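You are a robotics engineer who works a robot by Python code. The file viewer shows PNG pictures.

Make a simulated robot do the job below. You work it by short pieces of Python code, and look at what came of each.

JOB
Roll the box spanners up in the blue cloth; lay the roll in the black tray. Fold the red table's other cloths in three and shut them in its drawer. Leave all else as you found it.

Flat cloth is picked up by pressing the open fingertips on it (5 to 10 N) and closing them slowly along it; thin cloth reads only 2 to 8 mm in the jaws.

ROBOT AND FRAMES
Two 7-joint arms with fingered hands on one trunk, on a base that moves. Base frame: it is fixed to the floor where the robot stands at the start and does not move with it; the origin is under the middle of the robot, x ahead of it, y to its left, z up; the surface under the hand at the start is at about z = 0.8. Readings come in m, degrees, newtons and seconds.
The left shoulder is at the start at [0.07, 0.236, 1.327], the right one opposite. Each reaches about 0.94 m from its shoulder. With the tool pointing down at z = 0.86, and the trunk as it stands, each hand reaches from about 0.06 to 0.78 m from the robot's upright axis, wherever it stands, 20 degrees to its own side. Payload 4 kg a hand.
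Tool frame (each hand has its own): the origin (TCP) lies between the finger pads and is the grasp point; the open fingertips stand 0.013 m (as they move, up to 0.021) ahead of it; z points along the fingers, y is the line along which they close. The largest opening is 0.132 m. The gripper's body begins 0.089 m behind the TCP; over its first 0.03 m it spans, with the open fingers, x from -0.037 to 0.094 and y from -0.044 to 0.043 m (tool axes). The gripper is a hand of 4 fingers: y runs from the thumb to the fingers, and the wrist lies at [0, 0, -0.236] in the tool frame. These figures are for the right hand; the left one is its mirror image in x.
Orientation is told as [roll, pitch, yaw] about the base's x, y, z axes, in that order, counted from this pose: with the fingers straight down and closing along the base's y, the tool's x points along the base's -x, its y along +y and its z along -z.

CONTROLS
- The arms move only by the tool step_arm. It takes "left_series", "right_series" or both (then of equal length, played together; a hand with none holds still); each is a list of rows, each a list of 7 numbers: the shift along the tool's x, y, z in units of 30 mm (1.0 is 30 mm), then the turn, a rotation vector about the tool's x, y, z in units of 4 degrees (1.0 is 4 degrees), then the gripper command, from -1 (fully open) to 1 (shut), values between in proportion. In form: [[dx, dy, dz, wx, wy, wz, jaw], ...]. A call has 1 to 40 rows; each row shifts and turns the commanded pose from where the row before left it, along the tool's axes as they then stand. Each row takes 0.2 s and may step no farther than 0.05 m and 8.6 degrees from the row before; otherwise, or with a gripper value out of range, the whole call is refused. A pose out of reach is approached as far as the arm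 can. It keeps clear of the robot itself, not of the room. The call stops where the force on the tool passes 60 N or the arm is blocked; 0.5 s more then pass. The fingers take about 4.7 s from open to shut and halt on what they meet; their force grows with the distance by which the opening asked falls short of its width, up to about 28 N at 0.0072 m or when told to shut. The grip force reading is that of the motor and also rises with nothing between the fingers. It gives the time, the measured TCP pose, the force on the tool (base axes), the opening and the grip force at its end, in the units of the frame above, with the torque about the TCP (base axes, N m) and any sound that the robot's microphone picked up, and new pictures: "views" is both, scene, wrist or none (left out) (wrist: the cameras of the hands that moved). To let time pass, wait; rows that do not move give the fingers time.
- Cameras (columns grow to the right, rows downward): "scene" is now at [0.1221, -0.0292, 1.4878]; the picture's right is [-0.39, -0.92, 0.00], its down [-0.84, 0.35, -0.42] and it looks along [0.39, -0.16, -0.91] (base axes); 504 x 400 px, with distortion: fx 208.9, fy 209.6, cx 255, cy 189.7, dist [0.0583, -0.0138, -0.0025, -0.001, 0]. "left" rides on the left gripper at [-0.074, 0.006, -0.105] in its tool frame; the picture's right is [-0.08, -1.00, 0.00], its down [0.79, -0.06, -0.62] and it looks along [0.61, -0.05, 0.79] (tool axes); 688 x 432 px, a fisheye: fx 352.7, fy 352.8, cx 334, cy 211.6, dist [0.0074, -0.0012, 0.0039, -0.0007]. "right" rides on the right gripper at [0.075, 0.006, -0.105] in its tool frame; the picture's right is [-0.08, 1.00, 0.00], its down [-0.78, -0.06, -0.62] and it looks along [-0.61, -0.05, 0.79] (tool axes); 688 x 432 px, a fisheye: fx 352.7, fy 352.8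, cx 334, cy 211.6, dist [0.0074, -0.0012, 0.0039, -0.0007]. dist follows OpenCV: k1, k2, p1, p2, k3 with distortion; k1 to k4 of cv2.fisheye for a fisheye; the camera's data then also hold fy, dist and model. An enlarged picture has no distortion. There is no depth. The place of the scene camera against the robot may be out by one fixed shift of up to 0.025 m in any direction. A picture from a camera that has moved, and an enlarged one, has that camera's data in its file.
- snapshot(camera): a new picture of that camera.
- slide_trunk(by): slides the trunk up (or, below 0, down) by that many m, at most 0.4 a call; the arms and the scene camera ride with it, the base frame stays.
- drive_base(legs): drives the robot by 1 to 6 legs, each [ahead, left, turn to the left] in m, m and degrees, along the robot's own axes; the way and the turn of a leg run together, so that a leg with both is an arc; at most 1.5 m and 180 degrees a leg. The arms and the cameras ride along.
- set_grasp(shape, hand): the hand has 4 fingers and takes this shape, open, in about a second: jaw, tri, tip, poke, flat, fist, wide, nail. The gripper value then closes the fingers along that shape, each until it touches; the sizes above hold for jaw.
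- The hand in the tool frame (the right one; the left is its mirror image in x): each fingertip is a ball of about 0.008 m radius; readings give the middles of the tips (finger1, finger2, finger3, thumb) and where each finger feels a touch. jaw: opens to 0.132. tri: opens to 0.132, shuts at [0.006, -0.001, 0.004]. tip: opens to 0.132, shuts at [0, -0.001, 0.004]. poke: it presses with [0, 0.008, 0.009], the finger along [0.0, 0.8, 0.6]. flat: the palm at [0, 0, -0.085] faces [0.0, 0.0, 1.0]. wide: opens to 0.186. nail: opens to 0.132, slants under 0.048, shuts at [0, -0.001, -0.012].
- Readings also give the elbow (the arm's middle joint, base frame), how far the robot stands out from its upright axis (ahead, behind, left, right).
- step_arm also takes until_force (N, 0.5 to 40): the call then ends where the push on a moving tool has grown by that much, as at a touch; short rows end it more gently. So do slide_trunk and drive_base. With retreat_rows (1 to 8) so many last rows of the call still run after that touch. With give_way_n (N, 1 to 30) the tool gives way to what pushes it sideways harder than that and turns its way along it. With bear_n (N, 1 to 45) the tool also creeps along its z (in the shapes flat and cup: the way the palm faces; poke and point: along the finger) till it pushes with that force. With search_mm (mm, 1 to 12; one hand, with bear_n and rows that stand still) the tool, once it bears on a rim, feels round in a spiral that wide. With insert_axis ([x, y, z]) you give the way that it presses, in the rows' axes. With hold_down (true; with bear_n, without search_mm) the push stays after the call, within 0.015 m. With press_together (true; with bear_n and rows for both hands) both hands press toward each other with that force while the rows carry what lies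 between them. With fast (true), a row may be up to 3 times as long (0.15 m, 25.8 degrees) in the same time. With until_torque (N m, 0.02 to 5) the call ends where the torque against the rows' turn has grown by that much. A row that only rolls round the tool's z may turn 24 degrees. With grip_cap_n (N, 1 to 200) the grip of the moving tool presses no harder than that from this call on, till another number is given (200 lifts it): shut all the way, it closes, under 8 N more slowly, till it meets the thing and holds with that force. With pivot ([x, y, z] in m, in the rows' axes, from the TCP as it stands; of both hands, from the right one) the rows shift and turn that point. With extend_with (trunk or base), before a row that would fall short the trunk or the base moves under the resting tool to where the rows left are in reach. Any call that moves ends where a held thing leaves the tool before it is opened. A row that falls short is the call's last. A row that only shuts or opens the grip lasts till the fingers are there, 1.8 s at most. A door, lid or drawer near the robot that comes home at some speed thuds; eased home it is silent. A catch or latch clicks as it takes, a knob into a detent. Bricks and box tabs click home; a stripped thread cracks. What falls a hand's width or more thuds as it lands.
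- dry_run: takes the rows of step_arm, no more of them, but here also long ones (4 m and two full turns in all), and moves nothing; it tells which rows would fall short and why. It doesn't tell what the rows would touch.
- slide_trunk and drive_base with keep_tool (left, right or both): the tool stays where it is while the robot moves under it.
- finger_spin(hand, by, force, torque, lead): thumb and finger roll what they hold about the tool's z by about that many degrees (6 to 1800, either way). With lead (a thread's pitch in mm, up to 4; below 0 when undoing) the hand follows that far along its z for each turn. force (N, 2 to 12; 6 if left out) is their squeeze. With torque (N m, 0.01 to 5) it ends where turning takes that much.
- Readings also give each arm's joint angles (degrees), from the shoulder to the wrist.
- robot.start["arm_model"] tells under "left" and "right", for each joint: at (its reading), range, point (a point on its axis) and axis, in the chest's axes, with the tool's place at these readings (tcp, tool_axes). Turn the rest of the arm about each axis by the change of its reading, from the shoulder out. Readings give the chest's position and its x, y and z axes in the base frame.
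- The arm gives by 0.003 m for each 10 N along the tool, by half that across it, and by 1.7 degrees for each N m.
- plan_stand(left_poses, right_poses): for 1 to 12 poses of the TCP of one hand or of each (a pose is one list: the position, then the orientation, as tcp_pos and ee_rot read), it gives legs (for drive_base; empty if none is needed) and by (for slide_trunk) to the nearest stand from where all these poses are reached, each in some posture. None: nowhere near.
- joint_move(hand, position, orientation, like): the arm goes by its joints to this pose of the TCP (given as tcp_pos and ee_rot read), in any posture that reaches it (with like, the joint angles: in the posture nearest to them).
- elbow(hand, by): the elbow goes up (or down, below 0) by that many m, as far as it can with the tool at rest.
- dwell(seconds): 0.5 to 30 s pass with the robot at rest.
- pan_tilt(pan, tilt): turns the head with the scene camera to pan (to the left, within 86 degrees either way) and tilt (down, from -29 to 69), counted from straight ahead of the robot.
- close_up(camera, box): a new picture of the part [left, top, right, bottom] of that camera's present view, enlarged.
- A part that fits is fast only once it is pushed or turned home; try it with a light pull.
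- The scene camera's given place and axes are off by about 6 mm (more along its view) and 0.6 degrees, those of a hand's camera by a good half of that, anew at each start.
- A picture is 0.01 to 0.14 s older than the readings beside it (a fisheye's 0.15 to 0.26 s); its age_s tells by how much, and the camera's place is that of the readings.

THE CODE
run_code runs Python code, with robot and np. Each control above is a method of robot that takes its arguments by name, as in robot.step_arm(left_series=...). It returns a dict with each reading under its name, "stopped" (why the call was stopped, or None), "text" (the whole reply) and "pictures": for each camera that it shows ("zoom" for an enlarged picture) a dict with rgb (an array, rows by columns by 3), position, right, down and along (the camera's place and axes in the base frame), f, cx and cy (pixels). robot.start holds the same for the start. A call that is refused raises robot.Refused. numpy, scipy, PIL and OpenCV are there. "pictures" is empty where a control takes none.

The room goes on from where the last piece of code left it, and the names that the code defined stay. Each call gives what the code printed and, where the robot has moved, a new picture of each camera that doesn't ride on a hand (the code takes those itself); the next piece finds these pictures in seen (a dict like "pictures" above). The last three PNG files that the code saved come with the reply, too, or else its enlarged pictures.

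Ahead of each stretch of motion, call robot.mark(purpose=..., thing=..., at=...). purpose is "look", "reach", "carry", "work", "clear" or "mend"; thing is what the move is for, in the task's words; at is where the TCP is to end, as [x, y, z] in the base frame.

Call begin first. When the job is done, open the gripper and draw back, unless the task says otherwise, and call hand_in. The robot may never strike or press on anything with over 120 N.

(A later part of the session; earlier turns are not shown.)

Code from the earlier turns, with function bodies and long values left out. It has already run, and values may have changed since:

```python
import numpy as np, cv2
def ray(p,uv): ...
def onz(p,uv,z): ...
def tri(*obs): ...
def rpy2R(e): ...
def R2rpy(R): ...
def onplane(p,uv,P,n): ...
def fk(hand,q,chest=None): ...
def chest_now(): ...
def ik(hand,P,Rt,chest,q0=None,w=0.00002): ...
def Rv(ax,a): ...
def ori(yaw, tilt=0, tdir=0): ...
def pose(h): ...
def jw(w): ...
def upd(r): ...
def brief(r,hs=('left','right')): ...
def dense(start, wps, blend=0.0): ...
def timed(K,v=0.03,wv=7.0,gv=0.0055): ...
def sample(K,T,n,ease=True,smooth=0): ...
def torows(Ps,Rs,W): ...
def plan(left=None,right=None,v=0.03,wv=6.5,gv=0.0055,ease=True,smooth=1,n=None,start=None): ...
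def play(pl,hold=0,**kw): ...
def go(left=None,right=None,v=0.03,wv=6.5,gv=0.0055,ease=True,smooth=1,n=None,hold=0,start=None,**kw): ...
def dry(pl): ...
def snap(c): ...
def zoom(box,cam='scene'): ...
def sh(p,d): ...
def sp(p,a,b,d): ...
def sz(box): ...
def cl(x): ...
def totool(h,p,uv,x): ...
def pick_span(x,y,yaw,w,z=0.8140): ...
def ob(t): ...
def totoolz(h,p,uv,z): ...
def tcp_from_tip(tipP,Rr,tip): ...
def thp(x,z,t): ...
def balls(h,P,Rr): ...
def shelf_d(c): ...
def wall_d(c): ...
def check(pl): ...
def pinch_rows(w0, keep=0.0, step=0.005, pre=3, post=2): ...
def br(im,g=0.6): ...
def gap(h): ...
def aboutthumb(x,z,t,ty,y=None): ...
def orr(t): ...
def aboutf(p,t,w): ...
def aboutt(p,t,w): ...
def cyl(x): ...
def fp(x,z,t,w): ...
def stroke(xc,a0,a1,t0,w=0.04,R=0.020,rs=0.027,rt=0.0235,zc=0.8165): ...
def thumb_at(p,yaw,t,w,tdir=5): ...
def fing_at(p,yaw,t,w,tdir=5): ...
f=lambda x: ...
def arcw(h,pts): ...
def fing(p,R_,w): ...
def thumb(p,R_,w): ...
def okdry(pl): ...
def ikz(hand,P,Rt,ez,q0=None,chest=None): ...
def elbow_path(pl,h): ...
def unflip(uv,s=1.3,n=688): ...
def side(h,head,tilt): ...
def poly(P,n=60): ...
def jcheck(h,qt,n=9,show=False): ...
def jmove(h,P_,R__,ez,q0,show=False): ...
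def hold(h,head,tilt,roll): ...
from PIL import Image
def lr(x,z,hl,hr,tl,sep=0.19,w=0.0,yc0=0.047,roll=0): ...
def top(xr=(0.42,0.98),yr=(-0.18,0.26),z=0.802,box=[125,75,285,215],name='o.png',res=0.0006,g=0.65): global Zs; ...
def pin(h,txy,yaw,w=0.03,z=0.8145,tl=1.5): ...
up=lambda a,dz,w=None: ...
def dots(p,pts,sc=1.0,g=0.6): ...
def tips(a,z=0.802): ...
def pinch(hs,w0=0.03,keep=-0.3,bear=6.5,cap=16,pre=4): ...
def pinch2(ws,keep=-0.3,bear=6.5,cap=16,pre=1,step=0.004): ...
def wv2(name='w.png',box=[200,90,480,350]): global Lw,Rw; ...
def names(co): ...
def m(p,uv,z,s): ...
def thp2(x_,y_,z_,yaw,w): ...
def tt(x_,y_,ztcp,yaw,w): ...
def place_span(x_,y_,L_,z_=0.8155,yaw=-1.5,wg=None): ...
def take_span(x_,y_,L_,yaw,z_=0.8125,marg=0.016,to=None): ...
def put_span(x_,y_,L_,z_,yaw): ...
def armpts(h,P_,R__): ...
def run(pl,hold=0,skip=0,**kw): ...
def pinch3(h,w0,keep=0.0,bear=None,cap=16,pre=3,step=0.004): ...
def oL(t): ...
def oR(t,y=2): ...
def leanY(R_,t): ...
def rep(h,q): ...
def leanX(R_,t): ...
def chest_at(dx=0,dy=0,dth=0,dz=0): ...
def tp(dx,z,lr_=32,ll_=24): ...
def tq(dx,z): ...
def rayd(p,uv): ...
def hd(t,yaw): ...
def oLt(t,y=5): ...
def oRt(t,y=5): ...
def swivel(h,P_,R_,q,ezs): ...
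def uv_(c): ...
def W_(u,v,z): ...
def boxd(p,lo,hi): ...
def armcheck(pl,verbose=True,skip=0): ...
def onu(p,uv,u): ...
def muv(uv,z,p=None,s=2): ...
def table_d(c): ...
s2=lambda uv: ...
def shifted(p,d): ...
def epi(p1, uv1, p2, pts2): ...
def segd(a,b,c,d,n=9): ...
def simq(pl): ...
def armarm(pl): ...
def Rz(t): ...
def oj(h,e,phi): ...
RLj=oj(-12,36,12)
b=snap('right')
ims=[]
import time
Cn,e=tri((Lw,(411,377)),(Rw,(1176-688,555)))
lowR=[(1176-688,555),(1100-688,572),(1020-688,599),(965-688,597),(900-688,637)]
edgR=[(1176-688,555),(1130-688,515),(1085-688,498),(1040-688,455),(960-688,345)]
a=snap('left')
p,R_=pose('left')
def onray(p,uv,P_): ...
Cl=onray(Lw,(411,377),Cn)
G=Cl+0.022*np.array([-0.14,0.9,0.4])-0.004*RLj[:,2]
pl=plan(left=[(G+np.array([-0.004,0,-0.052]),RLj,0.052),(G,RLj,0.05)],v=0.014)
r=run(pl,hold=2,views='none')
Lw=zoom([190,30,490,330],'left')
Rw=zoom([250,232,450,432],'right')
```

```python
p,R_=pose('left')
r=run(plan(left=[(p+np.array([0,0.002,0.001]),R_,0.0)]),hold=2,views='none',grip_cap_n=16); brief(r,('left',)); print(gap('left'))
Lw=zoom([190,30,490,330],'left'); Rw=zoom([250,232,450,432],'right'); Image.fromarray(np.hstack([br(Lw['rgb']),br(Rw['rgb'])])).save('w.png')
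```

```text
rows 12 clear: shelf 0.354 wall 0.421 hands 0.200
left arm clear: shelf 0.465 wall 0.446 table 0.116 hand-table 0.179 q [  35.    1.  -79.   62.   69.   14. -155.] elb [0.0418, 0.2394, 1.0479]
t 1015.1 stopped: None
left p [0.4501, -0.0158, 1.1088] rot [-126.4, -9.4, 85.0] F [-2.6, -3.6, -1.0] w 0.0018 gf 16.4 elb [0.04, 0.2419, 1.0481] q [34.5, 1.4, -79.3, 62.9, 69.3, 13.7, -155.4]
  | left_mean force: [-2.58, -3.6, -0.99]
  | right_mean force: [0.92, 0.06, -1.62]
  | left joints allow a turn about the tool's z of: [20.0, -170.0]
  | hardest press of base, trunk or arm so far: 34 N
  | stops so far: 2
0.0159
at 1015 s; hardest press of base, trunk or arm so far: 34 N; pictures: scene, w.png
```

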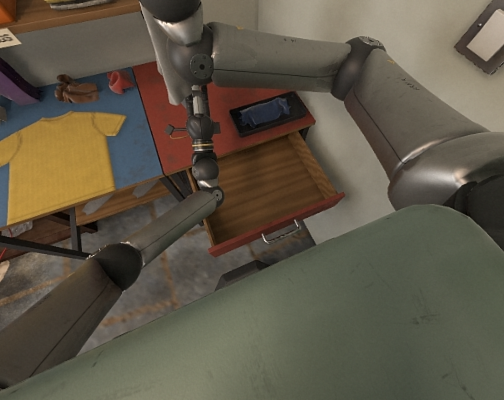

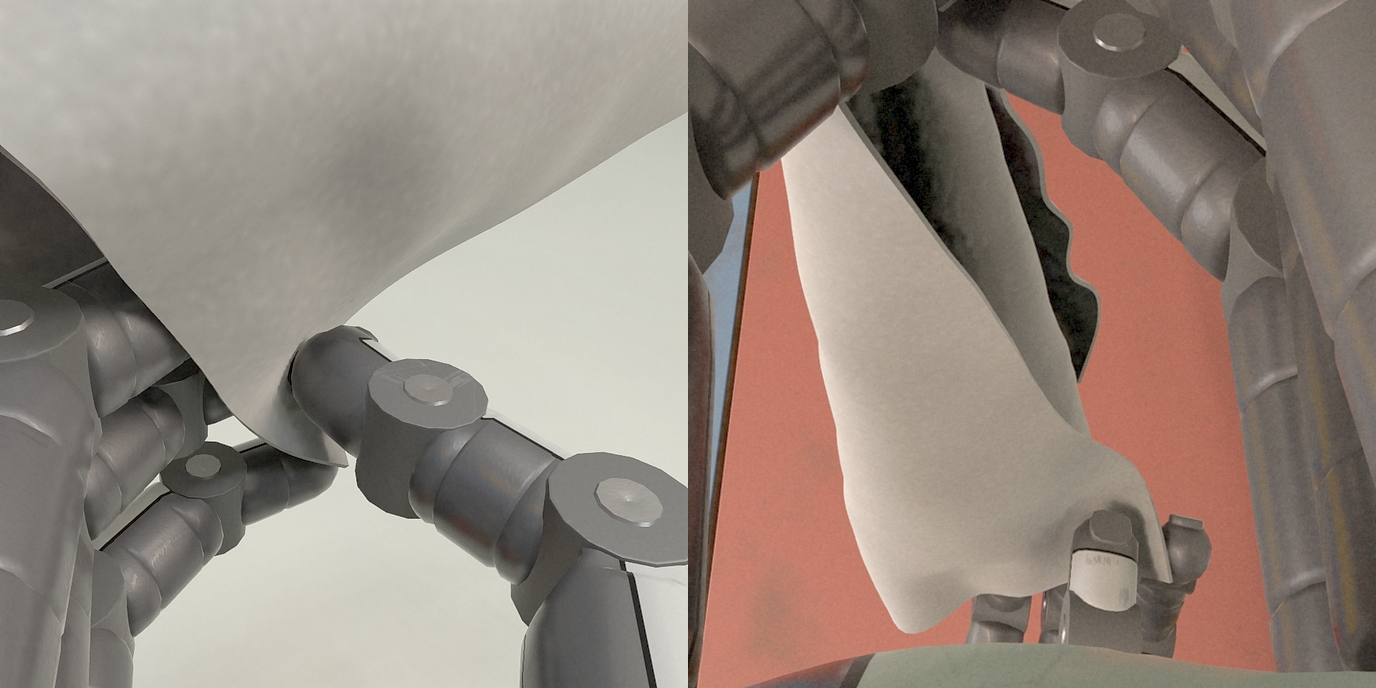

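```python
def oLi(t,h): return ori(h+90,t,h)
def oRi(t,h): return ori(h-90,t,h)
def sepmax(pl): return float(np.max(np.linalg.norm(np.array(pl['left'][0])-np.array(pl['right'][0]),axis=1)))
print(f(W_(-0.1,0.15,1.0)),f(W_(-0.1,-0.10,1.0)))
Lp=[(np.array([0.405,0.0,1.11]),oj(-20,15,0),0.0),(np.array([0.37,0.01,1.08]),oLi(80,-35),0.0),(W_(-0.10,0.152,1.02),oLi(55,-45),0.0)]
Rp=[(np.array([0.47,-0.10,1.29]),ori(-160,80,5),0.0),(np.array([0.42,-0.195,1.17]),ori(-125,72,5),0.0),(W_(-0.10,-0.098,1.02),oRi(58,5),0.0)]
pl=plan(left=Lp,right=Rp,v=0.025)
print(sepmax(pl),check(pl),armarm(pl),okdry(pl),armcheck(pl)); print(np.round(elbow_path(pl,'right'),3))
```

```text
[0.3326, 0.0032, 1.0] [0.3565, -0.2456, 1.0]
rows 20 clear: shelf 0.355 wall 0.187 hands 0.153
left arm clear: shelf 0.465 wall 0.448 table 0.116 hand-table 0.180 q [ 58.  40. -78. 119. -29. -35. -99.] elb [0.0644, 0.4675, 1.1861]
right arm clear: shelf 0.522 wall 0.081 table 0.197 hand-table 0.238 q [-14.  19.  12. 134. -33. -58.  44.] elb [-0.153, -0.349, 1.0075]
0.25 (np.float64(0.35493177751583205), np.float64(0.18657866967156328), np.float64(0.1533134414757039)) (0.153, {'left': (array([ 58.,  40., -79., 119., -29., -35., -99.]), np.float64(0.0)), 'right': (array([-12.,  12.,  16., 134., -37., -58.,  39.]), np.float64(0.0001))}) True 0.08113462445678882
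[[ 0.211 -0.299  1.241]
 [ 0.182 -0.333  1.189]
 [ 0.104 -0.335  1.085]
 [ 0.014 -0.291  1.015]
 [-0.045 -0.283  0.995]
 [-0.085 -0.334  1.002]
 [-0.131 -0.37   1.015]]
at 1015 s; hardest press of base, trunk or arm so far: 34 N; pictures: scene
```

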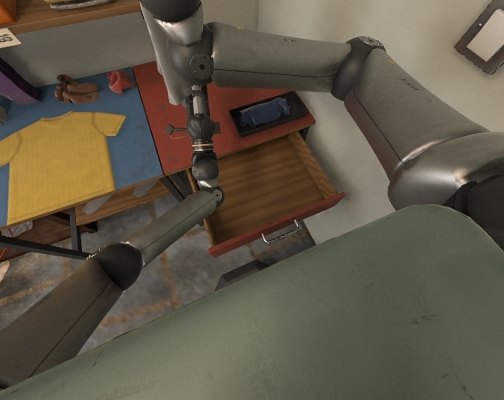

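```python
robot.mark(purpose='work',thing='grey cloth',at=Rp[-1][0].tolist())
r=run(pl,hold=4,views='none'); brief(r); print(gap('left'),gap('right'))
a=snap('left'); b=snap('right')
Image.fromarray(np.vstack([br(a['rgb']),br(b['rgb'])])).save('w.png')
Zs=sz([170,90,340,230]); Image.fromarray(br(Zs['rgb'])).resize((1008,792)).save('z.png')
```

```text
rows 20 clear: shelf 0.355 wall 0.187 hands 0.153
left arm clear: shelf 0.465 wall 0.448 table 0.116 hand-table 0.180 q [ 58.  40. -78. 119. -29. -35. -99.] elb [0.0644, 0.4675, 1.1861]
right arm clear: shelf 0.522 wall 0.081 table 0.197 hand-table 0.238 q [-14.  19.  12. 134. -33. -58.  44.] elb [-0.153, -0.349, 1.0075]
t 1020.8 stopped: None
left p [0.3321, 0.0063, 1.0204] rot [-55.2, -0.3, 44.8] F [-0.9, -1.9, -1.7] w 0.0 gf 15.9 elb [0.0621, 0.469, 1.1879] q [58.5, 40.4, -78.8, 119.2, -29.0, -35.3, -98.9]
right p [0.3591, -0.2456, 1.0205] rot [57.9, -0.2, -84.8] F [0.3, 0.7, -0.2] w 0.0 gf 16.1 elb [-0.143, -0.2501, 0.984] q [-9.2, 2.0, 22.2, 133.3, -45.3, -59.9, 33.8]
  | left_mean force: [-0.85, -1.81, -1.62]
  | right_mean force: [0.24, 0.6, -0.11]
  | left joints allow a turn about the tool's z of: [80.0, -310.0]
  | right joints allow a turn about the tool's z of: [40.0, -250.0]
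  | hardest press of base, trunk or arm so far: 34 N
  | stops so far: 2
0.0154 0.014
at 1022 s; hardest press of base, trunk or arm so far: 34 N; pictures: scene, w.png, z.png
```

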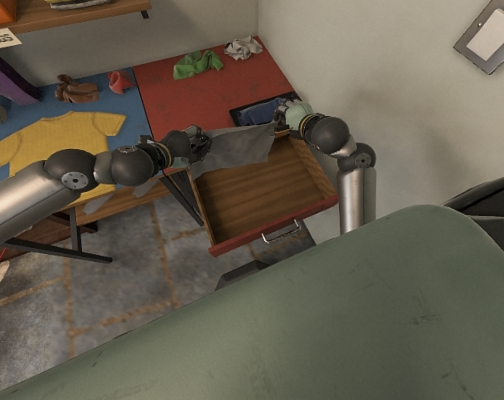

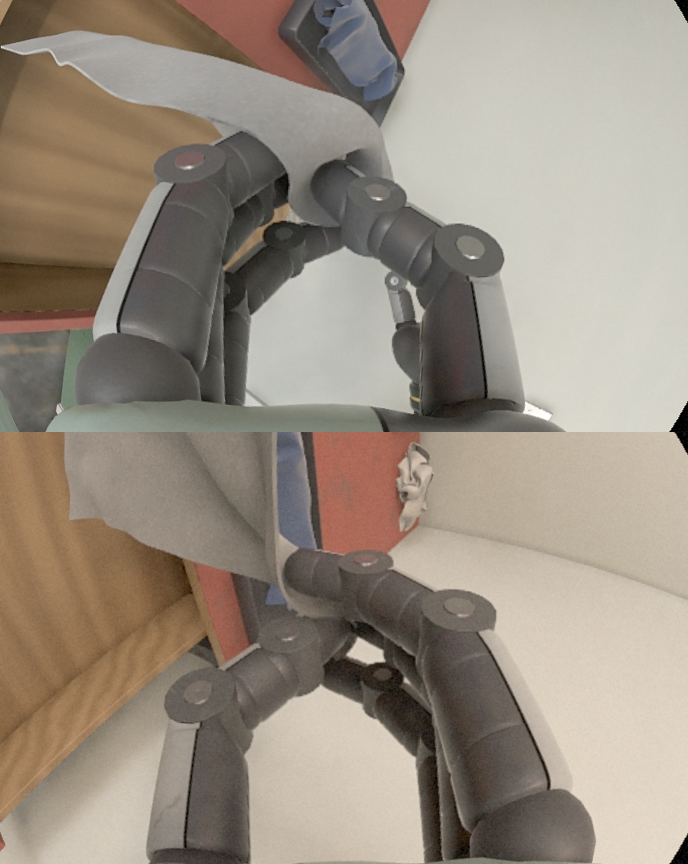

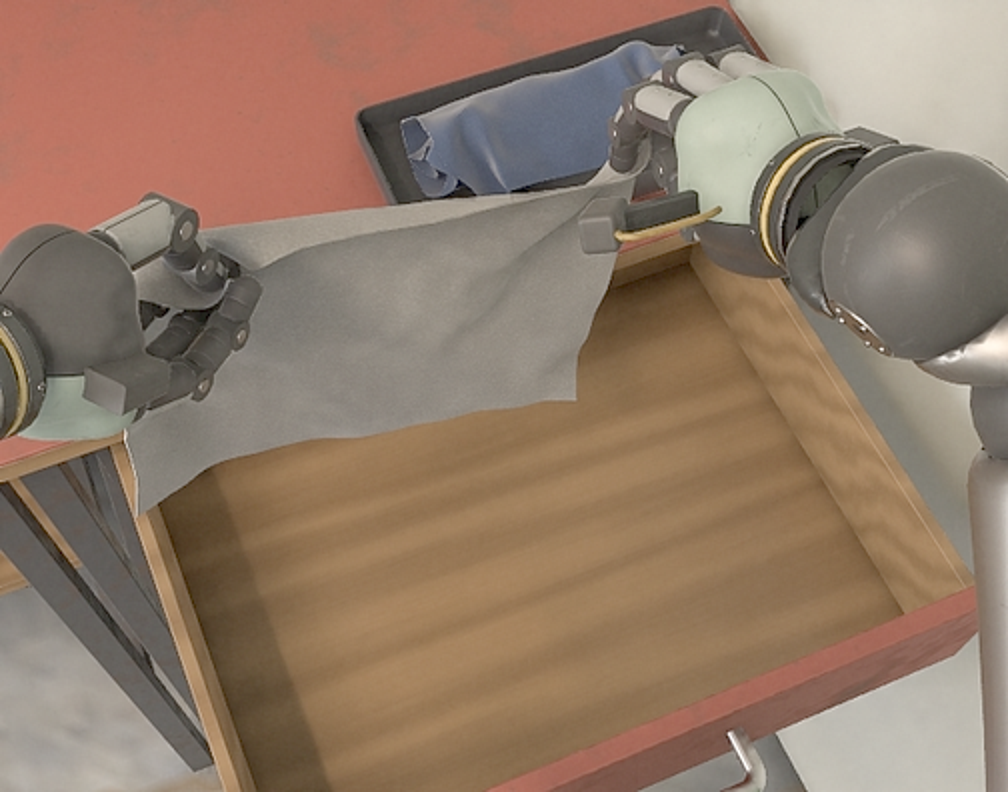

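```python
def uvz(P_): u,v=uv_(P_); return np.round([u,v,P_[2]],3)
upd(robot.dwell(seconds=2))
a=snap('left'); b=snap('right'); Zs=sz([170,90,340,230]); Image.fromarray(br(Zs['rgb'])).resize((1008,792)).save('z.png')
Image.fromarray(np.vstack([br(a['rgb']),br(b['rgb'])])).save('w.png')
P1,e=tri((Zs,s2((140,515))),(a,(2,46))); print(uvz(P1),e)
P2,e=tri((Zs,s2((575,401))),(b,(71,86))); print(uvz(P2),e, np.linalg.norm(P1-P2))
print(uvz(pose('left')[0]),uvz(pose('right')[0]))
```

```text
[-0.099  0.244  0.825] [0.0016459584733953805, 0.0016459584733954482]
[-0.092 -0.065  0.756] [0.004088966388209808, 0.004088966388209869] 0.31660981174643776
[-0.1    0.153  1.02 ] [-0.098 -0.1    1.02 ]
at 1024 s; hardest press of base, trunk or arm so far: 34 N; pictures: scene, z.png, w.png
```

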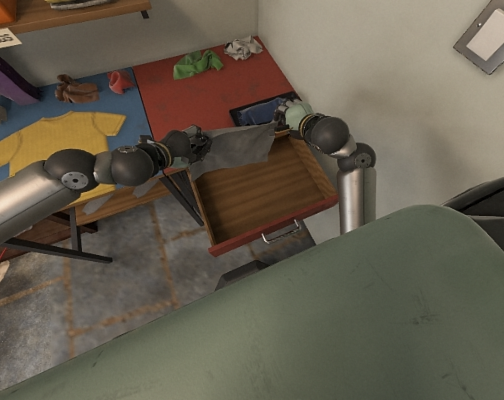

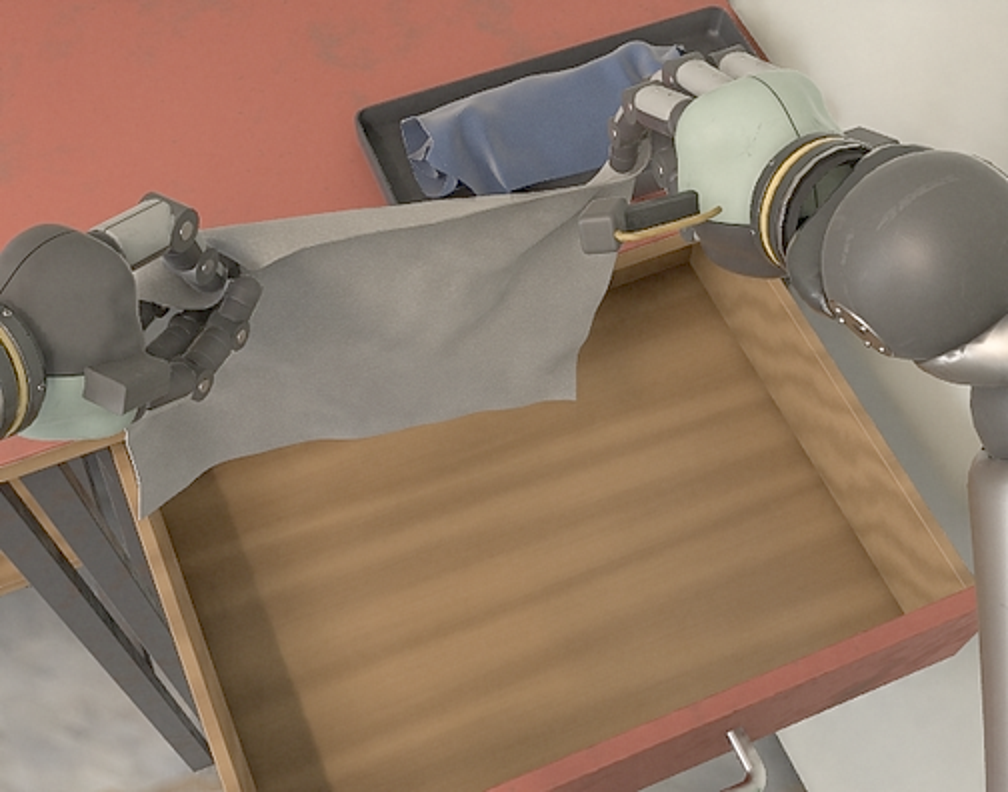

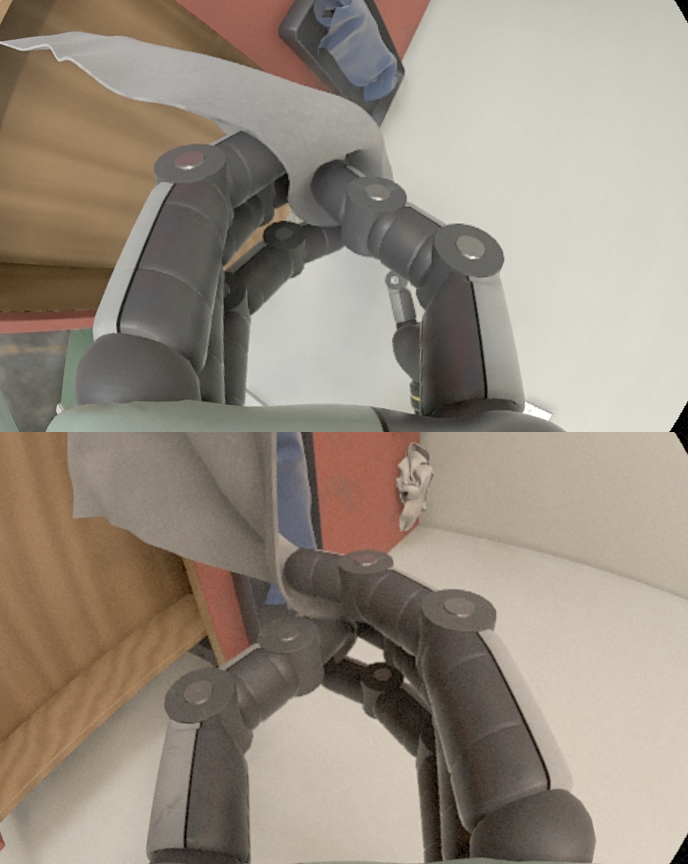

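```python
def oLr(t,h,roll): return ori(h+90+roll,t,h)
pl=plan(left=[(W_(-0.085,0.150,0.985),oLr(58,-62,62),0.0)],right=[(W_(-0.085,-0.115,0.985),oRi(48,5),0.0)],v=0.02)
print(armarm(pl))
r=run(pl,hold=6,views='none'); brief(r); print(gap('left'),gap('right'))
a=snap('left'); b=snap('right')
Image.fromarray(np.vstack([br(a['rgb']),br(b['rgb'])])).save('w.png')
Zs=sz([170,90,340,230]); Image.fromarray(br(Zs['rgb'])).resize((1008,792)).save('z.png')
```

```text
(0.157, {'left': (array([ 50.,  39., -69., 105., -33., -11., -58.]), np.float64(0.0)), 'right': (array([  1.,   3.,  26., 124., -68., -68.,  51.]), np.float64(0.0))})
rows 11 clear: shelf 0.440 wall 0.169 hands 0.157
left arm clear: shelf 0.474 wall 0.542 table 0.270 hand-table 0.182 q [ 50.  39. -69. 105. -33. -11. -58.] elb [0.0461, 0.4605, 1.1525]
right arm clear: shelf 0.608 wall 0.092 table 0.222 hand-table 0.204 q [  1.   3.  26. 124. -68. -68.  50.] elb [-0.079, -0.2536, 0.9855]
t 1027.7 stopped: None
left p [0.3476, 0.0045, 0.9842] rot [-36.6, 48.4, 73.3] F [-0.2, -1.5, -1.6] w 0.0 gf 15.7 elb [0.044, 0.4609, 1.151] q [49.4, 38.8, -68.3, 105.3, -33.4, -11.4, -57.6]
right p [0.3728, -0.2592, 0.9853] rot [48.3, 0.0, -85.0] F [0.0, 0.6, 0.2] w 0.0 gf 16.6 elb [-0.084, -0.2579, 0.9849] q [0.6, 3.9, 25.9, 125.0, -67.7, -67.1, 50.8]
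  | left_mean force: [-0.11, -1.61, -1.61]
  | right_mean force: [0.09, 0.54, 0.23]
  | left joints allow a turn about the tool's z of: [130.0, -260.0]
  | right joints allow a turn about the tool's z of: [40.0, -270.0]
  | hardest press of base, trunk or arm so far: 34 N
  | stops so far: 2
0.0145 0.014
at 1028 s; hardest press of base, trunk or arm so far: 34 N; pictures: scene, w.png, z.png
```

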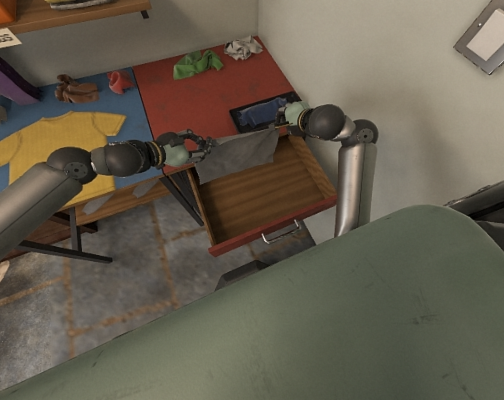

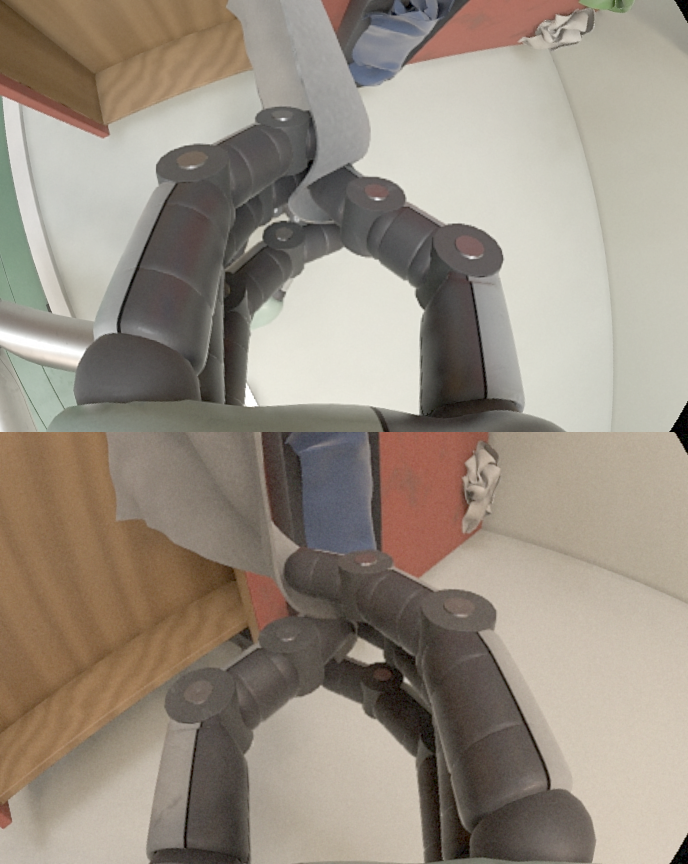

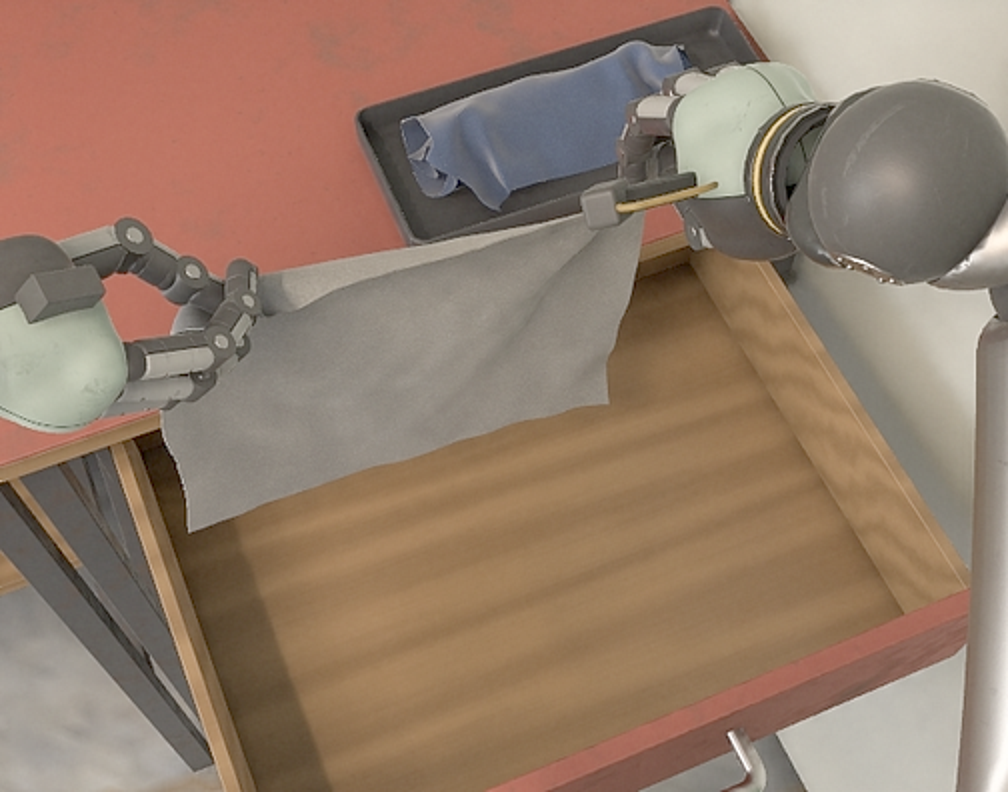

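```python
P2,e=tri((Zs,s2((608,402))),(b,(117,87))); print(uvz(P2),e)
for u in (-0.06,-0.075,-0.09,-0.105): P1=onu(Zs,s2((188,532)),u); print(uvz(P1),round(np.linalg.norm(P1-P2),3), uvz(onu(Zs,s2((608,402)),u)))
wv2(box=[240,110,420,290])
```

```text
[-0.084 -0.097  0.725] [0.0035766444559447047, 0.0035766444559447276]
[-0.06   0.229  0.716] 0.328 [-0.06  -0.108  0.684]
[-0.075  0.227  0.742] 0.325 [-0.075 -0.099  0.711]
[-0.09   0.225  0.768] 0.326 [-0.09  -0.089  0.739]
[-0.105  0.223  0.795] 0.329 [-0.105 -0.08   0.766]
at 1028 s; hardest press of base, trunk or arm so far: 34 N; pictures: w.png
```

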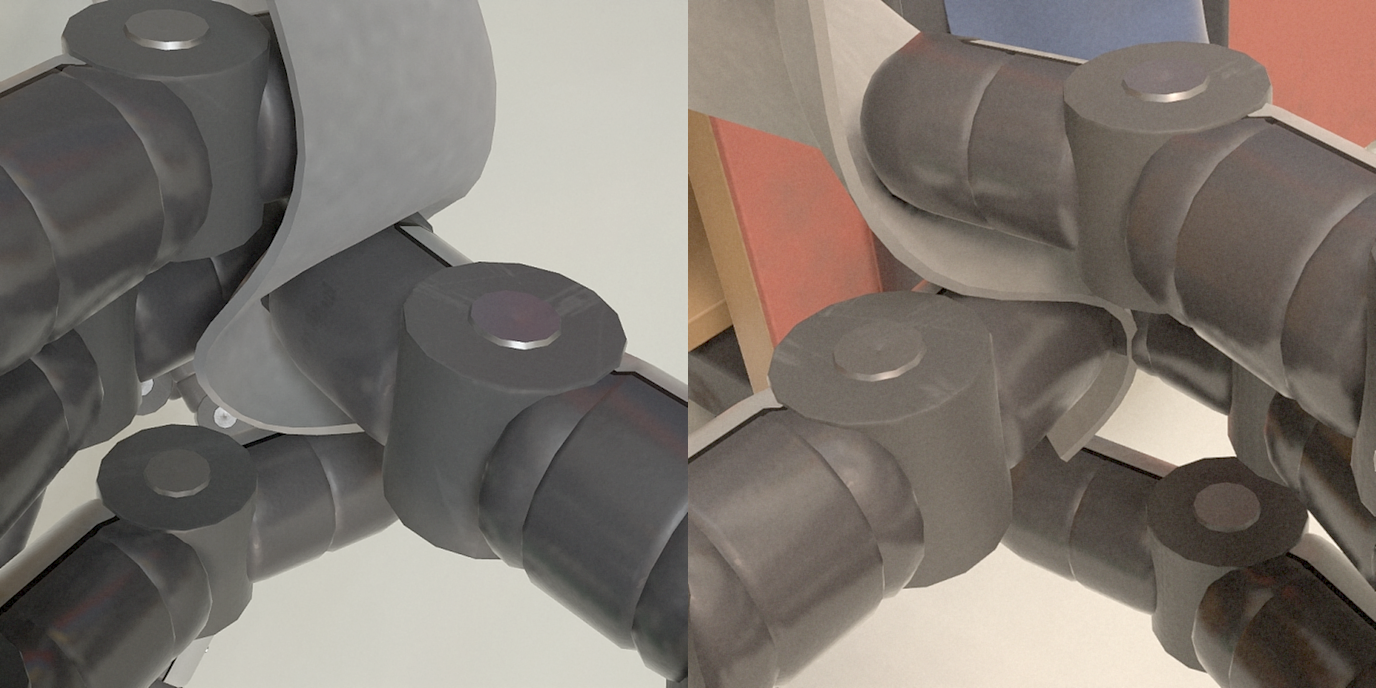

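```python
from scipy.optimize import minimize
import cv2
def sim2d(Lh,lg,path,N=66,t=0.005,step=0.006,mu=0.8,keep=None,th0=90):
    # units: length/lg ; x positive toward the robot ; path: [(x,z,angle_deg)]
    ds=Lh/N/lg; t_=t/lg; kc=400.; kh=400.; kt=60.
    X=np.r_[path[0][0]/lg,path[0][1]/lg-Lh/lg,np.full(N,np.pi/2)+np.linspace(-0.02,0,N)]
    I,J=np.triu_indices(N+1,5); anch={}; out=[]
    def nodes(X): return X[0]+np.r_[0,np.cumsum(np.cos(X[2:]))*ds], X[1]+np.r_[0,np.cumsum(np.sin(X[2:]))*ds]
    P=[np.array(path[0],float)]; marks=[]
    for a_,b_ in zip(path[:-1],path[1:]):
        n=max(1,int(np.hypot(b_[0]-a_[0],b_[1]-a_[1])/step))
        P+=[np.array(a_)+(np.array(b_)-np.array(a_))*s for s in np.linspace(0,1,n+1)[1:]]; marks.append(len(P)-1)
    ax=np.zeros(N+1); kk=np.zeros(N+1)
    for k,h in enumerate(P):
        x,z=nodes(X); near=np.hypot(x[I]-x[J],z[I]-z[J])<t_+3*step/lg; i_,j_=I[near],J[near]
        def E(X):
            th=X[2:]; x,z=nodes(X); d=np.diff(th); gx=np.zeros(N+1); gz=np.full(N+1,ds); e=0.5*np.sum(d*d)/ds+ds*z.sum()
            p=np.minimum(z,0); e+=0.5*kc*np.sum(p*p); gz+=kc*p
            e+=0.5*np.sum(kk*(x-ax)**2); gx+=kk*(x-ax)
            dx=x[i_]-x[j_]; dz=z[i_]-z[j_]; r_=np.hypot(dx,dz)+1e-9; p=np.minimum(r_-t_,0); e+=0.25*kc*np.sum(p*p); c=0.5*kc*p/r_
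            gx+=np.bincount(i_,c*dx,N+1)-np.bincount(j_,c*dx,N+1); gz+=np.bincount(i_,c*dz,N+1)-np.bincount(j_,c*dz,N+1)
            if h[1]>0:
                ex,ez=x[-1]-h[0]/lg,z[-1]-h[1]/lg; e+=0.5*kh*(ex*ex+ez*ez); gx[-1]+=kh*ex; gz[-1]+=kh*ez
            sx=np.cumsum(gx[::-1])[::-1]; sz_=np.cumsum(gz[::-1])[::-1]
            g=ds*(-np.sin(th)*sx[1:]+np.cos(th)*sz_[1:]); g[:-1]-=d/ds; g[1:]+=d/ds
            if h[1]>0: da=th[-1]-np.radians(h[2]); e+=0.5*1.0*da*da; g[-1]+=1.0*da
            return e,np.r_[sx[0],sz_[0],g]
        X=minimize(E,X,jac=True,method='L-BFGS-B',options=dict(maxiter=400,maxcor=30,ftol=1e-11,gtol=1e-4)).x
        x,z=nodes(X); Nf=-kc*np.minimum(z,0); r_=np.hypot(x[i_]-x[j_],z[i_]-z[j_]); Nf=Nf+np.bincount(j_,-0.5*kc*np.minimum(r_-t_,0),N+1)
        new=(Nf>1e-4)&(kk==0); ax[new]=x[new]; kk=np.where(Nf>1e-4,kt,0.); lim=mu*Nf/kt; ax=np.clip(ax,x-lim,x+lim)
        if k in marks: out.append(np.c_[x,z]*lg)
    return out
def draw2d(outs,name='s.png'):
    rows=[]
    for o in outs:
        ims=[]
        for c in o:
            im=np.full((190,200,3),255,np.uint8); pts=np.c_[60+c[:,0]*900,180-c[:,1]*900].astype(np.int32); cv2.polylines(im,[pts],False,(0,0,200),1,cv2.LINE_AA)
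            for g in (0,0.085): cv2.line(im,(int(60+g*900),150),(int(60+g*900),189),(0,160,0),1)
            ims.append(im)
        rows.append(np.hstack(ims))
    w=max(r.shape[1] for r in rows); Image.fromarray(np.vstack([np.pad(r,((0,0),(0,w-r.shape[1]),(0,0)),constant_values=255) for r in rows])).save(name)
def folds(c):
    dx=np.diff(c[:,0]); s=np.sign(dx); i=[k+1 for k in range(len(s)-1) if s[k]!=s[k+1]]
    return np.round([c[0,0]]+[c[k,0] for k in i]+[c[-1,0]],3), np.round(np.array(i)/(len(c)-1),2), round(float(c[:,1].max()),3)
t0=time.time(); outs=[]
for lg in (0.015,0.022,0.03):
    path=[(0,0.262,90),(0.02,0.252,90),(0.09,0.185,90),(0.03,0.135,90),(-0.012,0.085,80),(0.03,0.05,50),(0.075,0.025,30)]
    o=sim2d(0.26,lg,path); outs.append(o); print(lg,folds(o[-1]),time.time()-t0)
draw2d(outs)
```

```text
0.015 (array([-0.004,  0.083,  0.004,  0.075]), array([0.35, 0.68]), 0.025) 1.54557466506958
0.022 (array([-0.007,  0.081,  0.004,  0.075]), array([0.35, 0.7 ]), 0.027) 2.93147611618042
0.03 (array([-0.009,  0.152,  0.075]), array([0.65]), 0.025) 4.376569509506226
at 1028 s; hardest press of base, trunk or arm so far: 34 N; pictures: s.png
```

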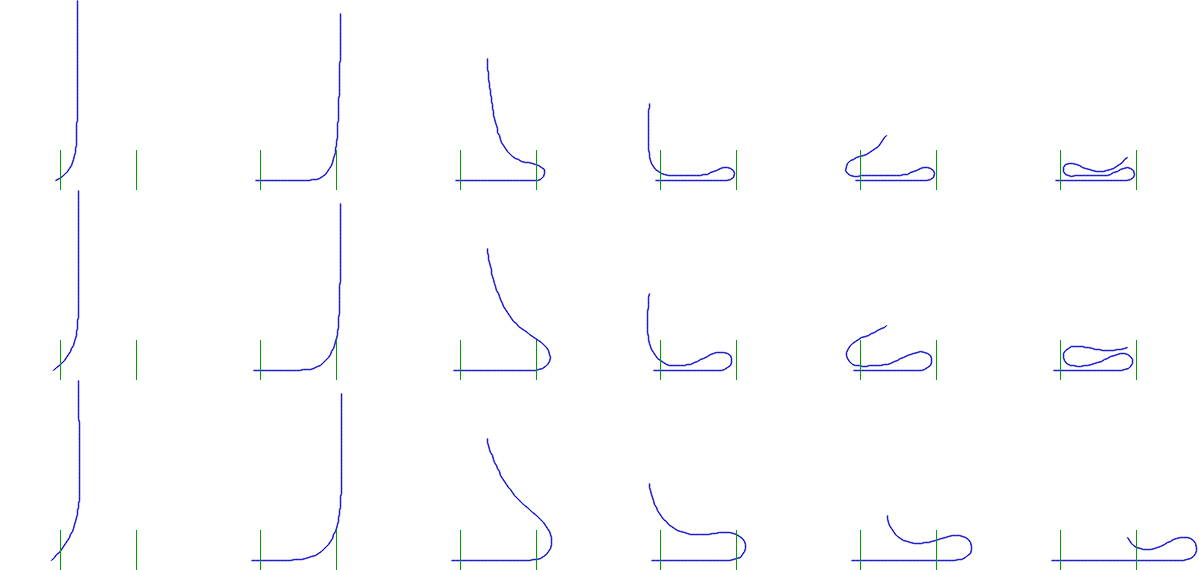

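```python
U0=-0.052; ZF=0.666
def hz(x,h,tl,roll,tr,dl=-0.028,vl=0.146,vr=-0.120,hl=-62):
    return (W_(U0-x,vl,ZF+h+dl),oLr(tl,hl,roll),0.0),(W_(U0-x,vr,ZF+h),oRi(tr,5),0.0)
Wp=[hz(0,0.275,54,62,46),hz(0.004,0.260,53,62,45),hz(0.024,0.247,52,62,44),hz(0.092,0.185,46,60,40)]
pl=plan(left=[w[0] for w in Wp],right=[w[1] for w in Wp],v=0.012)
print(armarm(pl))
robot.mark(purpose='work',thing='grey cloth',at=Wp[-1][1][0].tolist())
r=run(pl,hold=2,views='none'); brief(r); print(gap('left'),gap('right'))
def look3(box=[170,100,340,240]):
    global a,b,Zs
    a=snap('left'); b=snap('right')
    Image.fromarray(np.vstack([br(a['rgb']),br(b['rgb'])])).save('w.png')
    Zs=sz(box); Image.fromarray(br(Zs['rgb'])).resize((1008,792)).save('z.png')
look3()
```

```text
(0.178, {'left': (array([ 42.,  33., -79.,  96., -27., -18., -69.]), np.float64(0.0)), 'right': (array([-18.,  11.,  14., 118., -34., -57.,  31.]), np.float64(0.0))})
rows 20 clear: shelf 0.428 wall 0.164 hands 0.178
left arm clear: shelf 0.445 wall 0.557 table 0.149 hand-table 0.066 q [ 42.  33. -79.  96. -27. -18. -69.] elb [0.0317, 0.4268, 1.1046]
right arm clear: shelf 0.580 wall 0.092 table 0.185 hand-table 0.136 q [-18.  12.  14. 118. -34. -57.  31.] elb [-0.1838, -0.3069, 0.9984]
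t 1032.4 stopped: None
left p [0.2895, -0.0055, 0.8231] rot [-27.4, 38.6, 78.2] F [0.0, -0.9, -1.6] w 0.0 gf 16.3 elb [0.029, 0.427, 1.104] q [41.4, 32.9, -78.1, 96.0, -27.6, -18.6, -69.4]
right p [0.3145, -0.2704, 0.8509] rot [40.2, 0.0, -85.2] F [0.2, 0.7, 0.6] w 0.0 gf 15.9 elb [-0.187, -0.3049, 0.999] q [-18.0, 11.0, 14.3, 118.1, -33.1, -56.4, 30.6]
  | left_mean force: [-0.02, -0.94, -1.59]
  | right_mean force: [0.16, 0.69, 0.51]
  | left joints allow a turn about the tool's z of: [140.0, -290.0]
  | right joints allow a turn about the tool's z of: [50.0, -260.0]
  | hardest press of base, trunk or arm so far: 34 N
  | stops so far: 2
0.0145 0.014
at 1032 s; hardest press of base, trunk or arm so far: 34 N; pictures: scene, w.png, z.png
```

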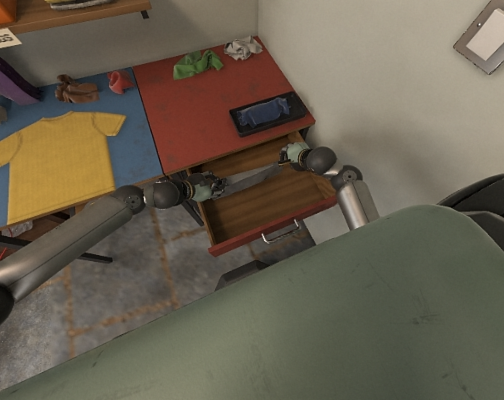

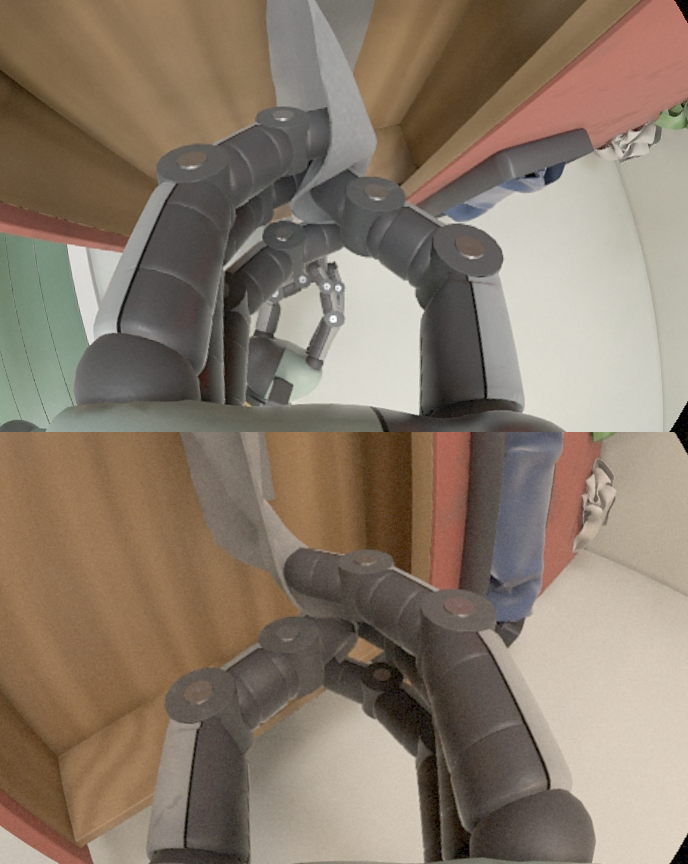

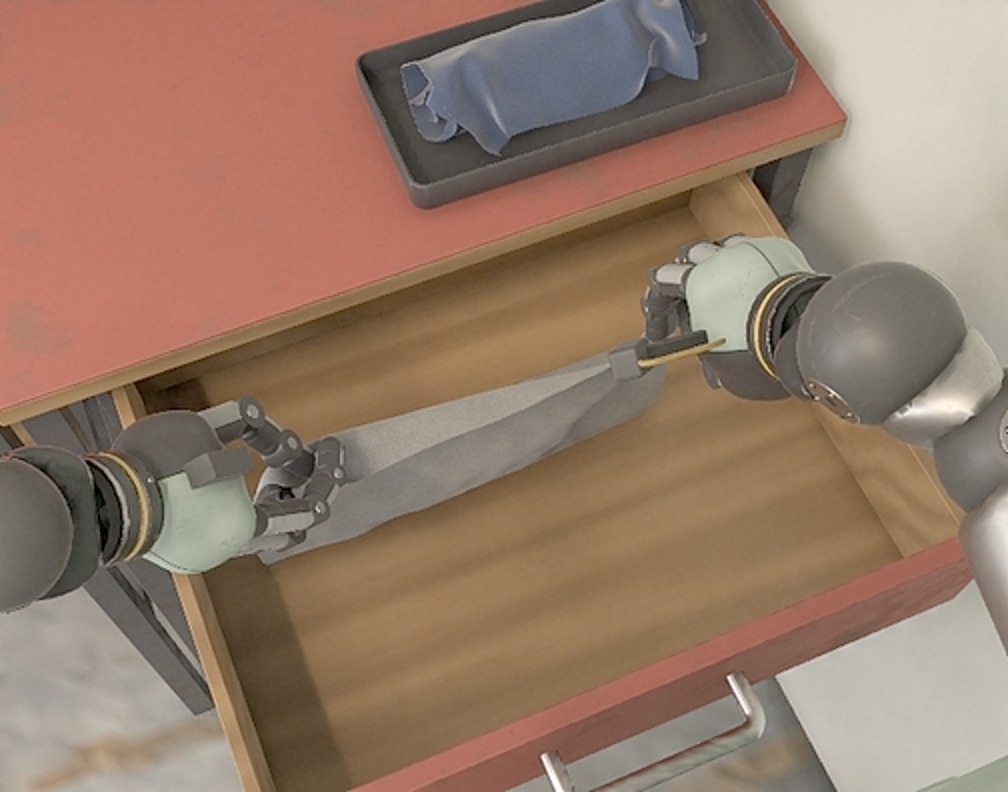

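```python
print('R corner',uvz(onz(b,(274,66),0.668)),'edge',uvz(onz(b,(265,2),0.668)))
print('L edge',uvz(onz(a,(374,2),0.664)),uvz(onz(a,(357,68),0.664)))
for z in (0.675,0.69,0.71): print(z,'R near sil',uvz(onz(b,(217,110),z)),uvz(onz(b,(182,2),z)),'L near',uvz(onz(a,(268,2),z)),'scene',uvz(m(Zs,(270,563),z,2)),uvz(m(Zs,(450,498),z,2)),uvz(m(Zs,(645,412),z,2)))
print(tri((b,(217,110)),(Zs,s2((650,408)))))
Lw=zoom([220,0,420,200],'left'); Rw=zoom([150,0,350,200],'right'); Image.fromarray(np.hstack([br(Lw['rgb']),br(Rw['rgb'])])).save('w.png')
print('back wall foot R',uvz(onz(b,(378,60),0.666)), 'right wall foot',uvz(onz(b,(150,260),0.666)))
```

```text
R corner [-0.057 -0.12   0.668] edge [-0.056 -0.063  0.668]
L edge [-0.052  0.058  0.664] [-0.054 -0.043  0.664]
0.675 R near sil [-0.119 -0.138  0.675] [-0.126 -0.048  0.675] L near [-0.138  0.093  0.675] scene [-0.129  0.198  0.675] [-0.131  0.056  0.675] [-0.121 -0.113  0.675]
0.69 R near sil [-0.124 -0.132  0.69 ] [-0.131 -0.048  0.69 ] L near [-0.14   0.108  0.69 ] scene [-0.136  0.197  0.69 ] [-0.138  0.058  0.69 ] [-0.128 -0.108  0.69 ]
0.71 R near sil [-0.13  -0.125  0.71 ] [-0.137 -0.048  0.71 ] L near [-0.142  0.129  0.71 ] scene [-0.145  0.196  0.71 ] [-0.147  0.061  0.71 ] [-0.138 -0.101  0.71 ]
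(array([ 0.3344, -0.2709,  0.6885]), [0.009373213606835623, 0.009373213606835755])
back wall foot R [ 0.074 -0.145  0.666] right wall foot [-0.219 -0.244  0.666]
at 1032 s; hardest press of base, trunk or arm so far: 34 N; pictures: w.png
```

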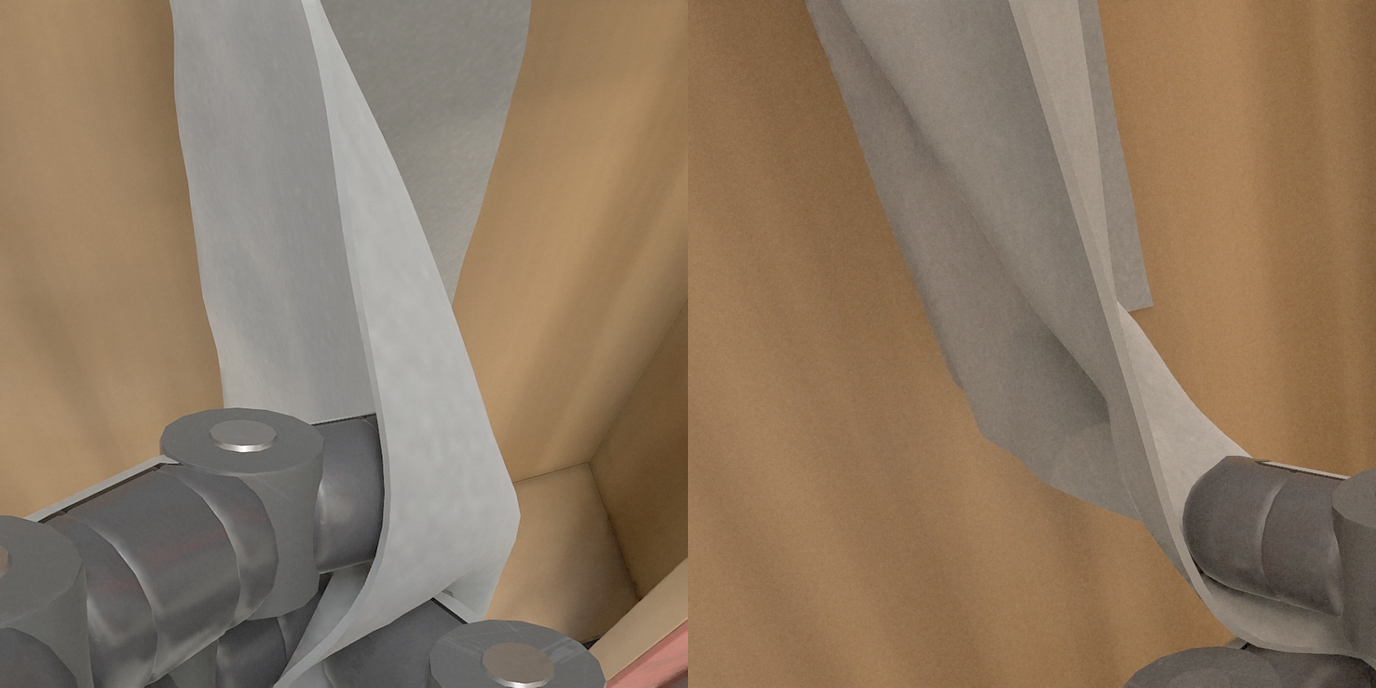

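```python
def hy(x,h,tl,hl,yaw,tr,dl=-0.026,vl=0.144,vr=-0.121):
    return (W_(U0-x,vl,ZF+h+dl),ori(yaw,tl,hl),0.0),(W_(U0-x,vr,ZF+h),oRi(tr,5),0.0)
Wp=[hy(0.035,0.137,40,-48,88,40),hy(-0.006,0.088,34,-28,85,40,dl=-0.02)]
pl=plan(left=[w[0] for w in Wp],right=[w[1] for w in Wp],v=0.012)
print(armarm(pl),armcheck(pl),okdry(pl))
for h,w in zip(('left','right'),Wp[-1]): print(h,[round(table_d(c)-r_,3) for c,r_ in balls(h,w[0],w[1])])
```

```text
left arm clear: shelf 0.484 wall 0.491 table 0.091 hand-table 0.016 q [ 47.  13. -87.  68. -23. -34. -80.] elb [0.0845, 0.3177, 1.0962]
right arm clear: shelf 0.595 wall 0.110 table 0.108 hand-table 0.025 q [ -2.  13.   3.  88. -16. -44.  19.] elb [-0.091, -0.303, 0.9922]
(0.155, {'left': (array([ 47.,  13., -87.,  68., -23., -34., -80.]), np.float64(0.0)), 'right': (array([ -2.,  13.,   3.,  88., -16., -44.,  19.]), np.float64(0.0))}) 0.0909450973799368 True
left [0.02, 0.035, 0.041, 0.088, 0.125, 0.016]
right [0.081, 0.09, 0.064, 0.13, 0.163, 0.025]
at 1032 s; hardest press of base, trunk or arm so far: 34 N; pictures: scene
```

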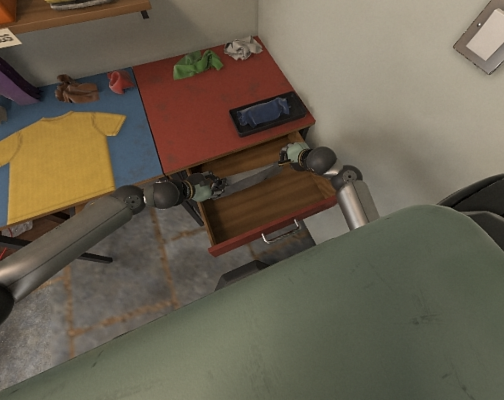

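```python
robot.mark(purpose='work',thing='grey cloth',at=Wp[-1][1][0].tolist())
r=run(pl,hold=2,views='none'); brief(r); print(gap('left'),gap('right'))
look3()
```

```text
rows 14 clear: shelf 0.497 wall 0.163 hands 0.155
left arm clear: shelf 0.484 wall 0.491 table 0.091 hand-table 0.016 q [ 47.  13. -87.  68. -23. -34. -80.] elb [0.0845, 0.3177, 1.0962]
right arm clear: shelf 0.595 wall 0.110 table 0.108 hand-table 0.025 q [ -2.  13.   3.  88. -16. -44.  19.] elb [-0.091, -0.303, 0.9922]
t 1035.9 stopped: None
left p [0.3869, 0.0024, 0.7345] rot [-31.9, 12.8, 81.4] F [-1.1, -1.4, -1.4] w 0.0 gf 15.6 elb [0.0831, 0.321, 1.0949] q [46.6, 13.8, -86.4, 68.8, -22.2, -34.9, -80.1]
right p [0.4119, -0.2613, 0.7537] rot [39.9, -0.3, -84.6] F [0.2, 1.0, 0.4] w 0.0 gf 15.5 elb [-0.0939, -0.304, 0.9921] q [-2.4, 13.5, 2.5, 88.6, -15.9, -44.5, 18.5]
  | left_mean force: [-1.04, -1.26, -1.47]
  | right_mean force: [0.35, 0.99, 0.48]
  | left joints allow a turn about the tool's z of: [150.0, -160.0]
  | right joints allow a turn about the tool's z of: [70.0, -300.0]
  | hardest press of base, trunk or arm so far: 34 N
  | stops so far: 2
0.0145 0.014
at 1036 s; hardest press of base, trunk or arm so far: 34 N; pictures: scene, w.png, z.png
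```

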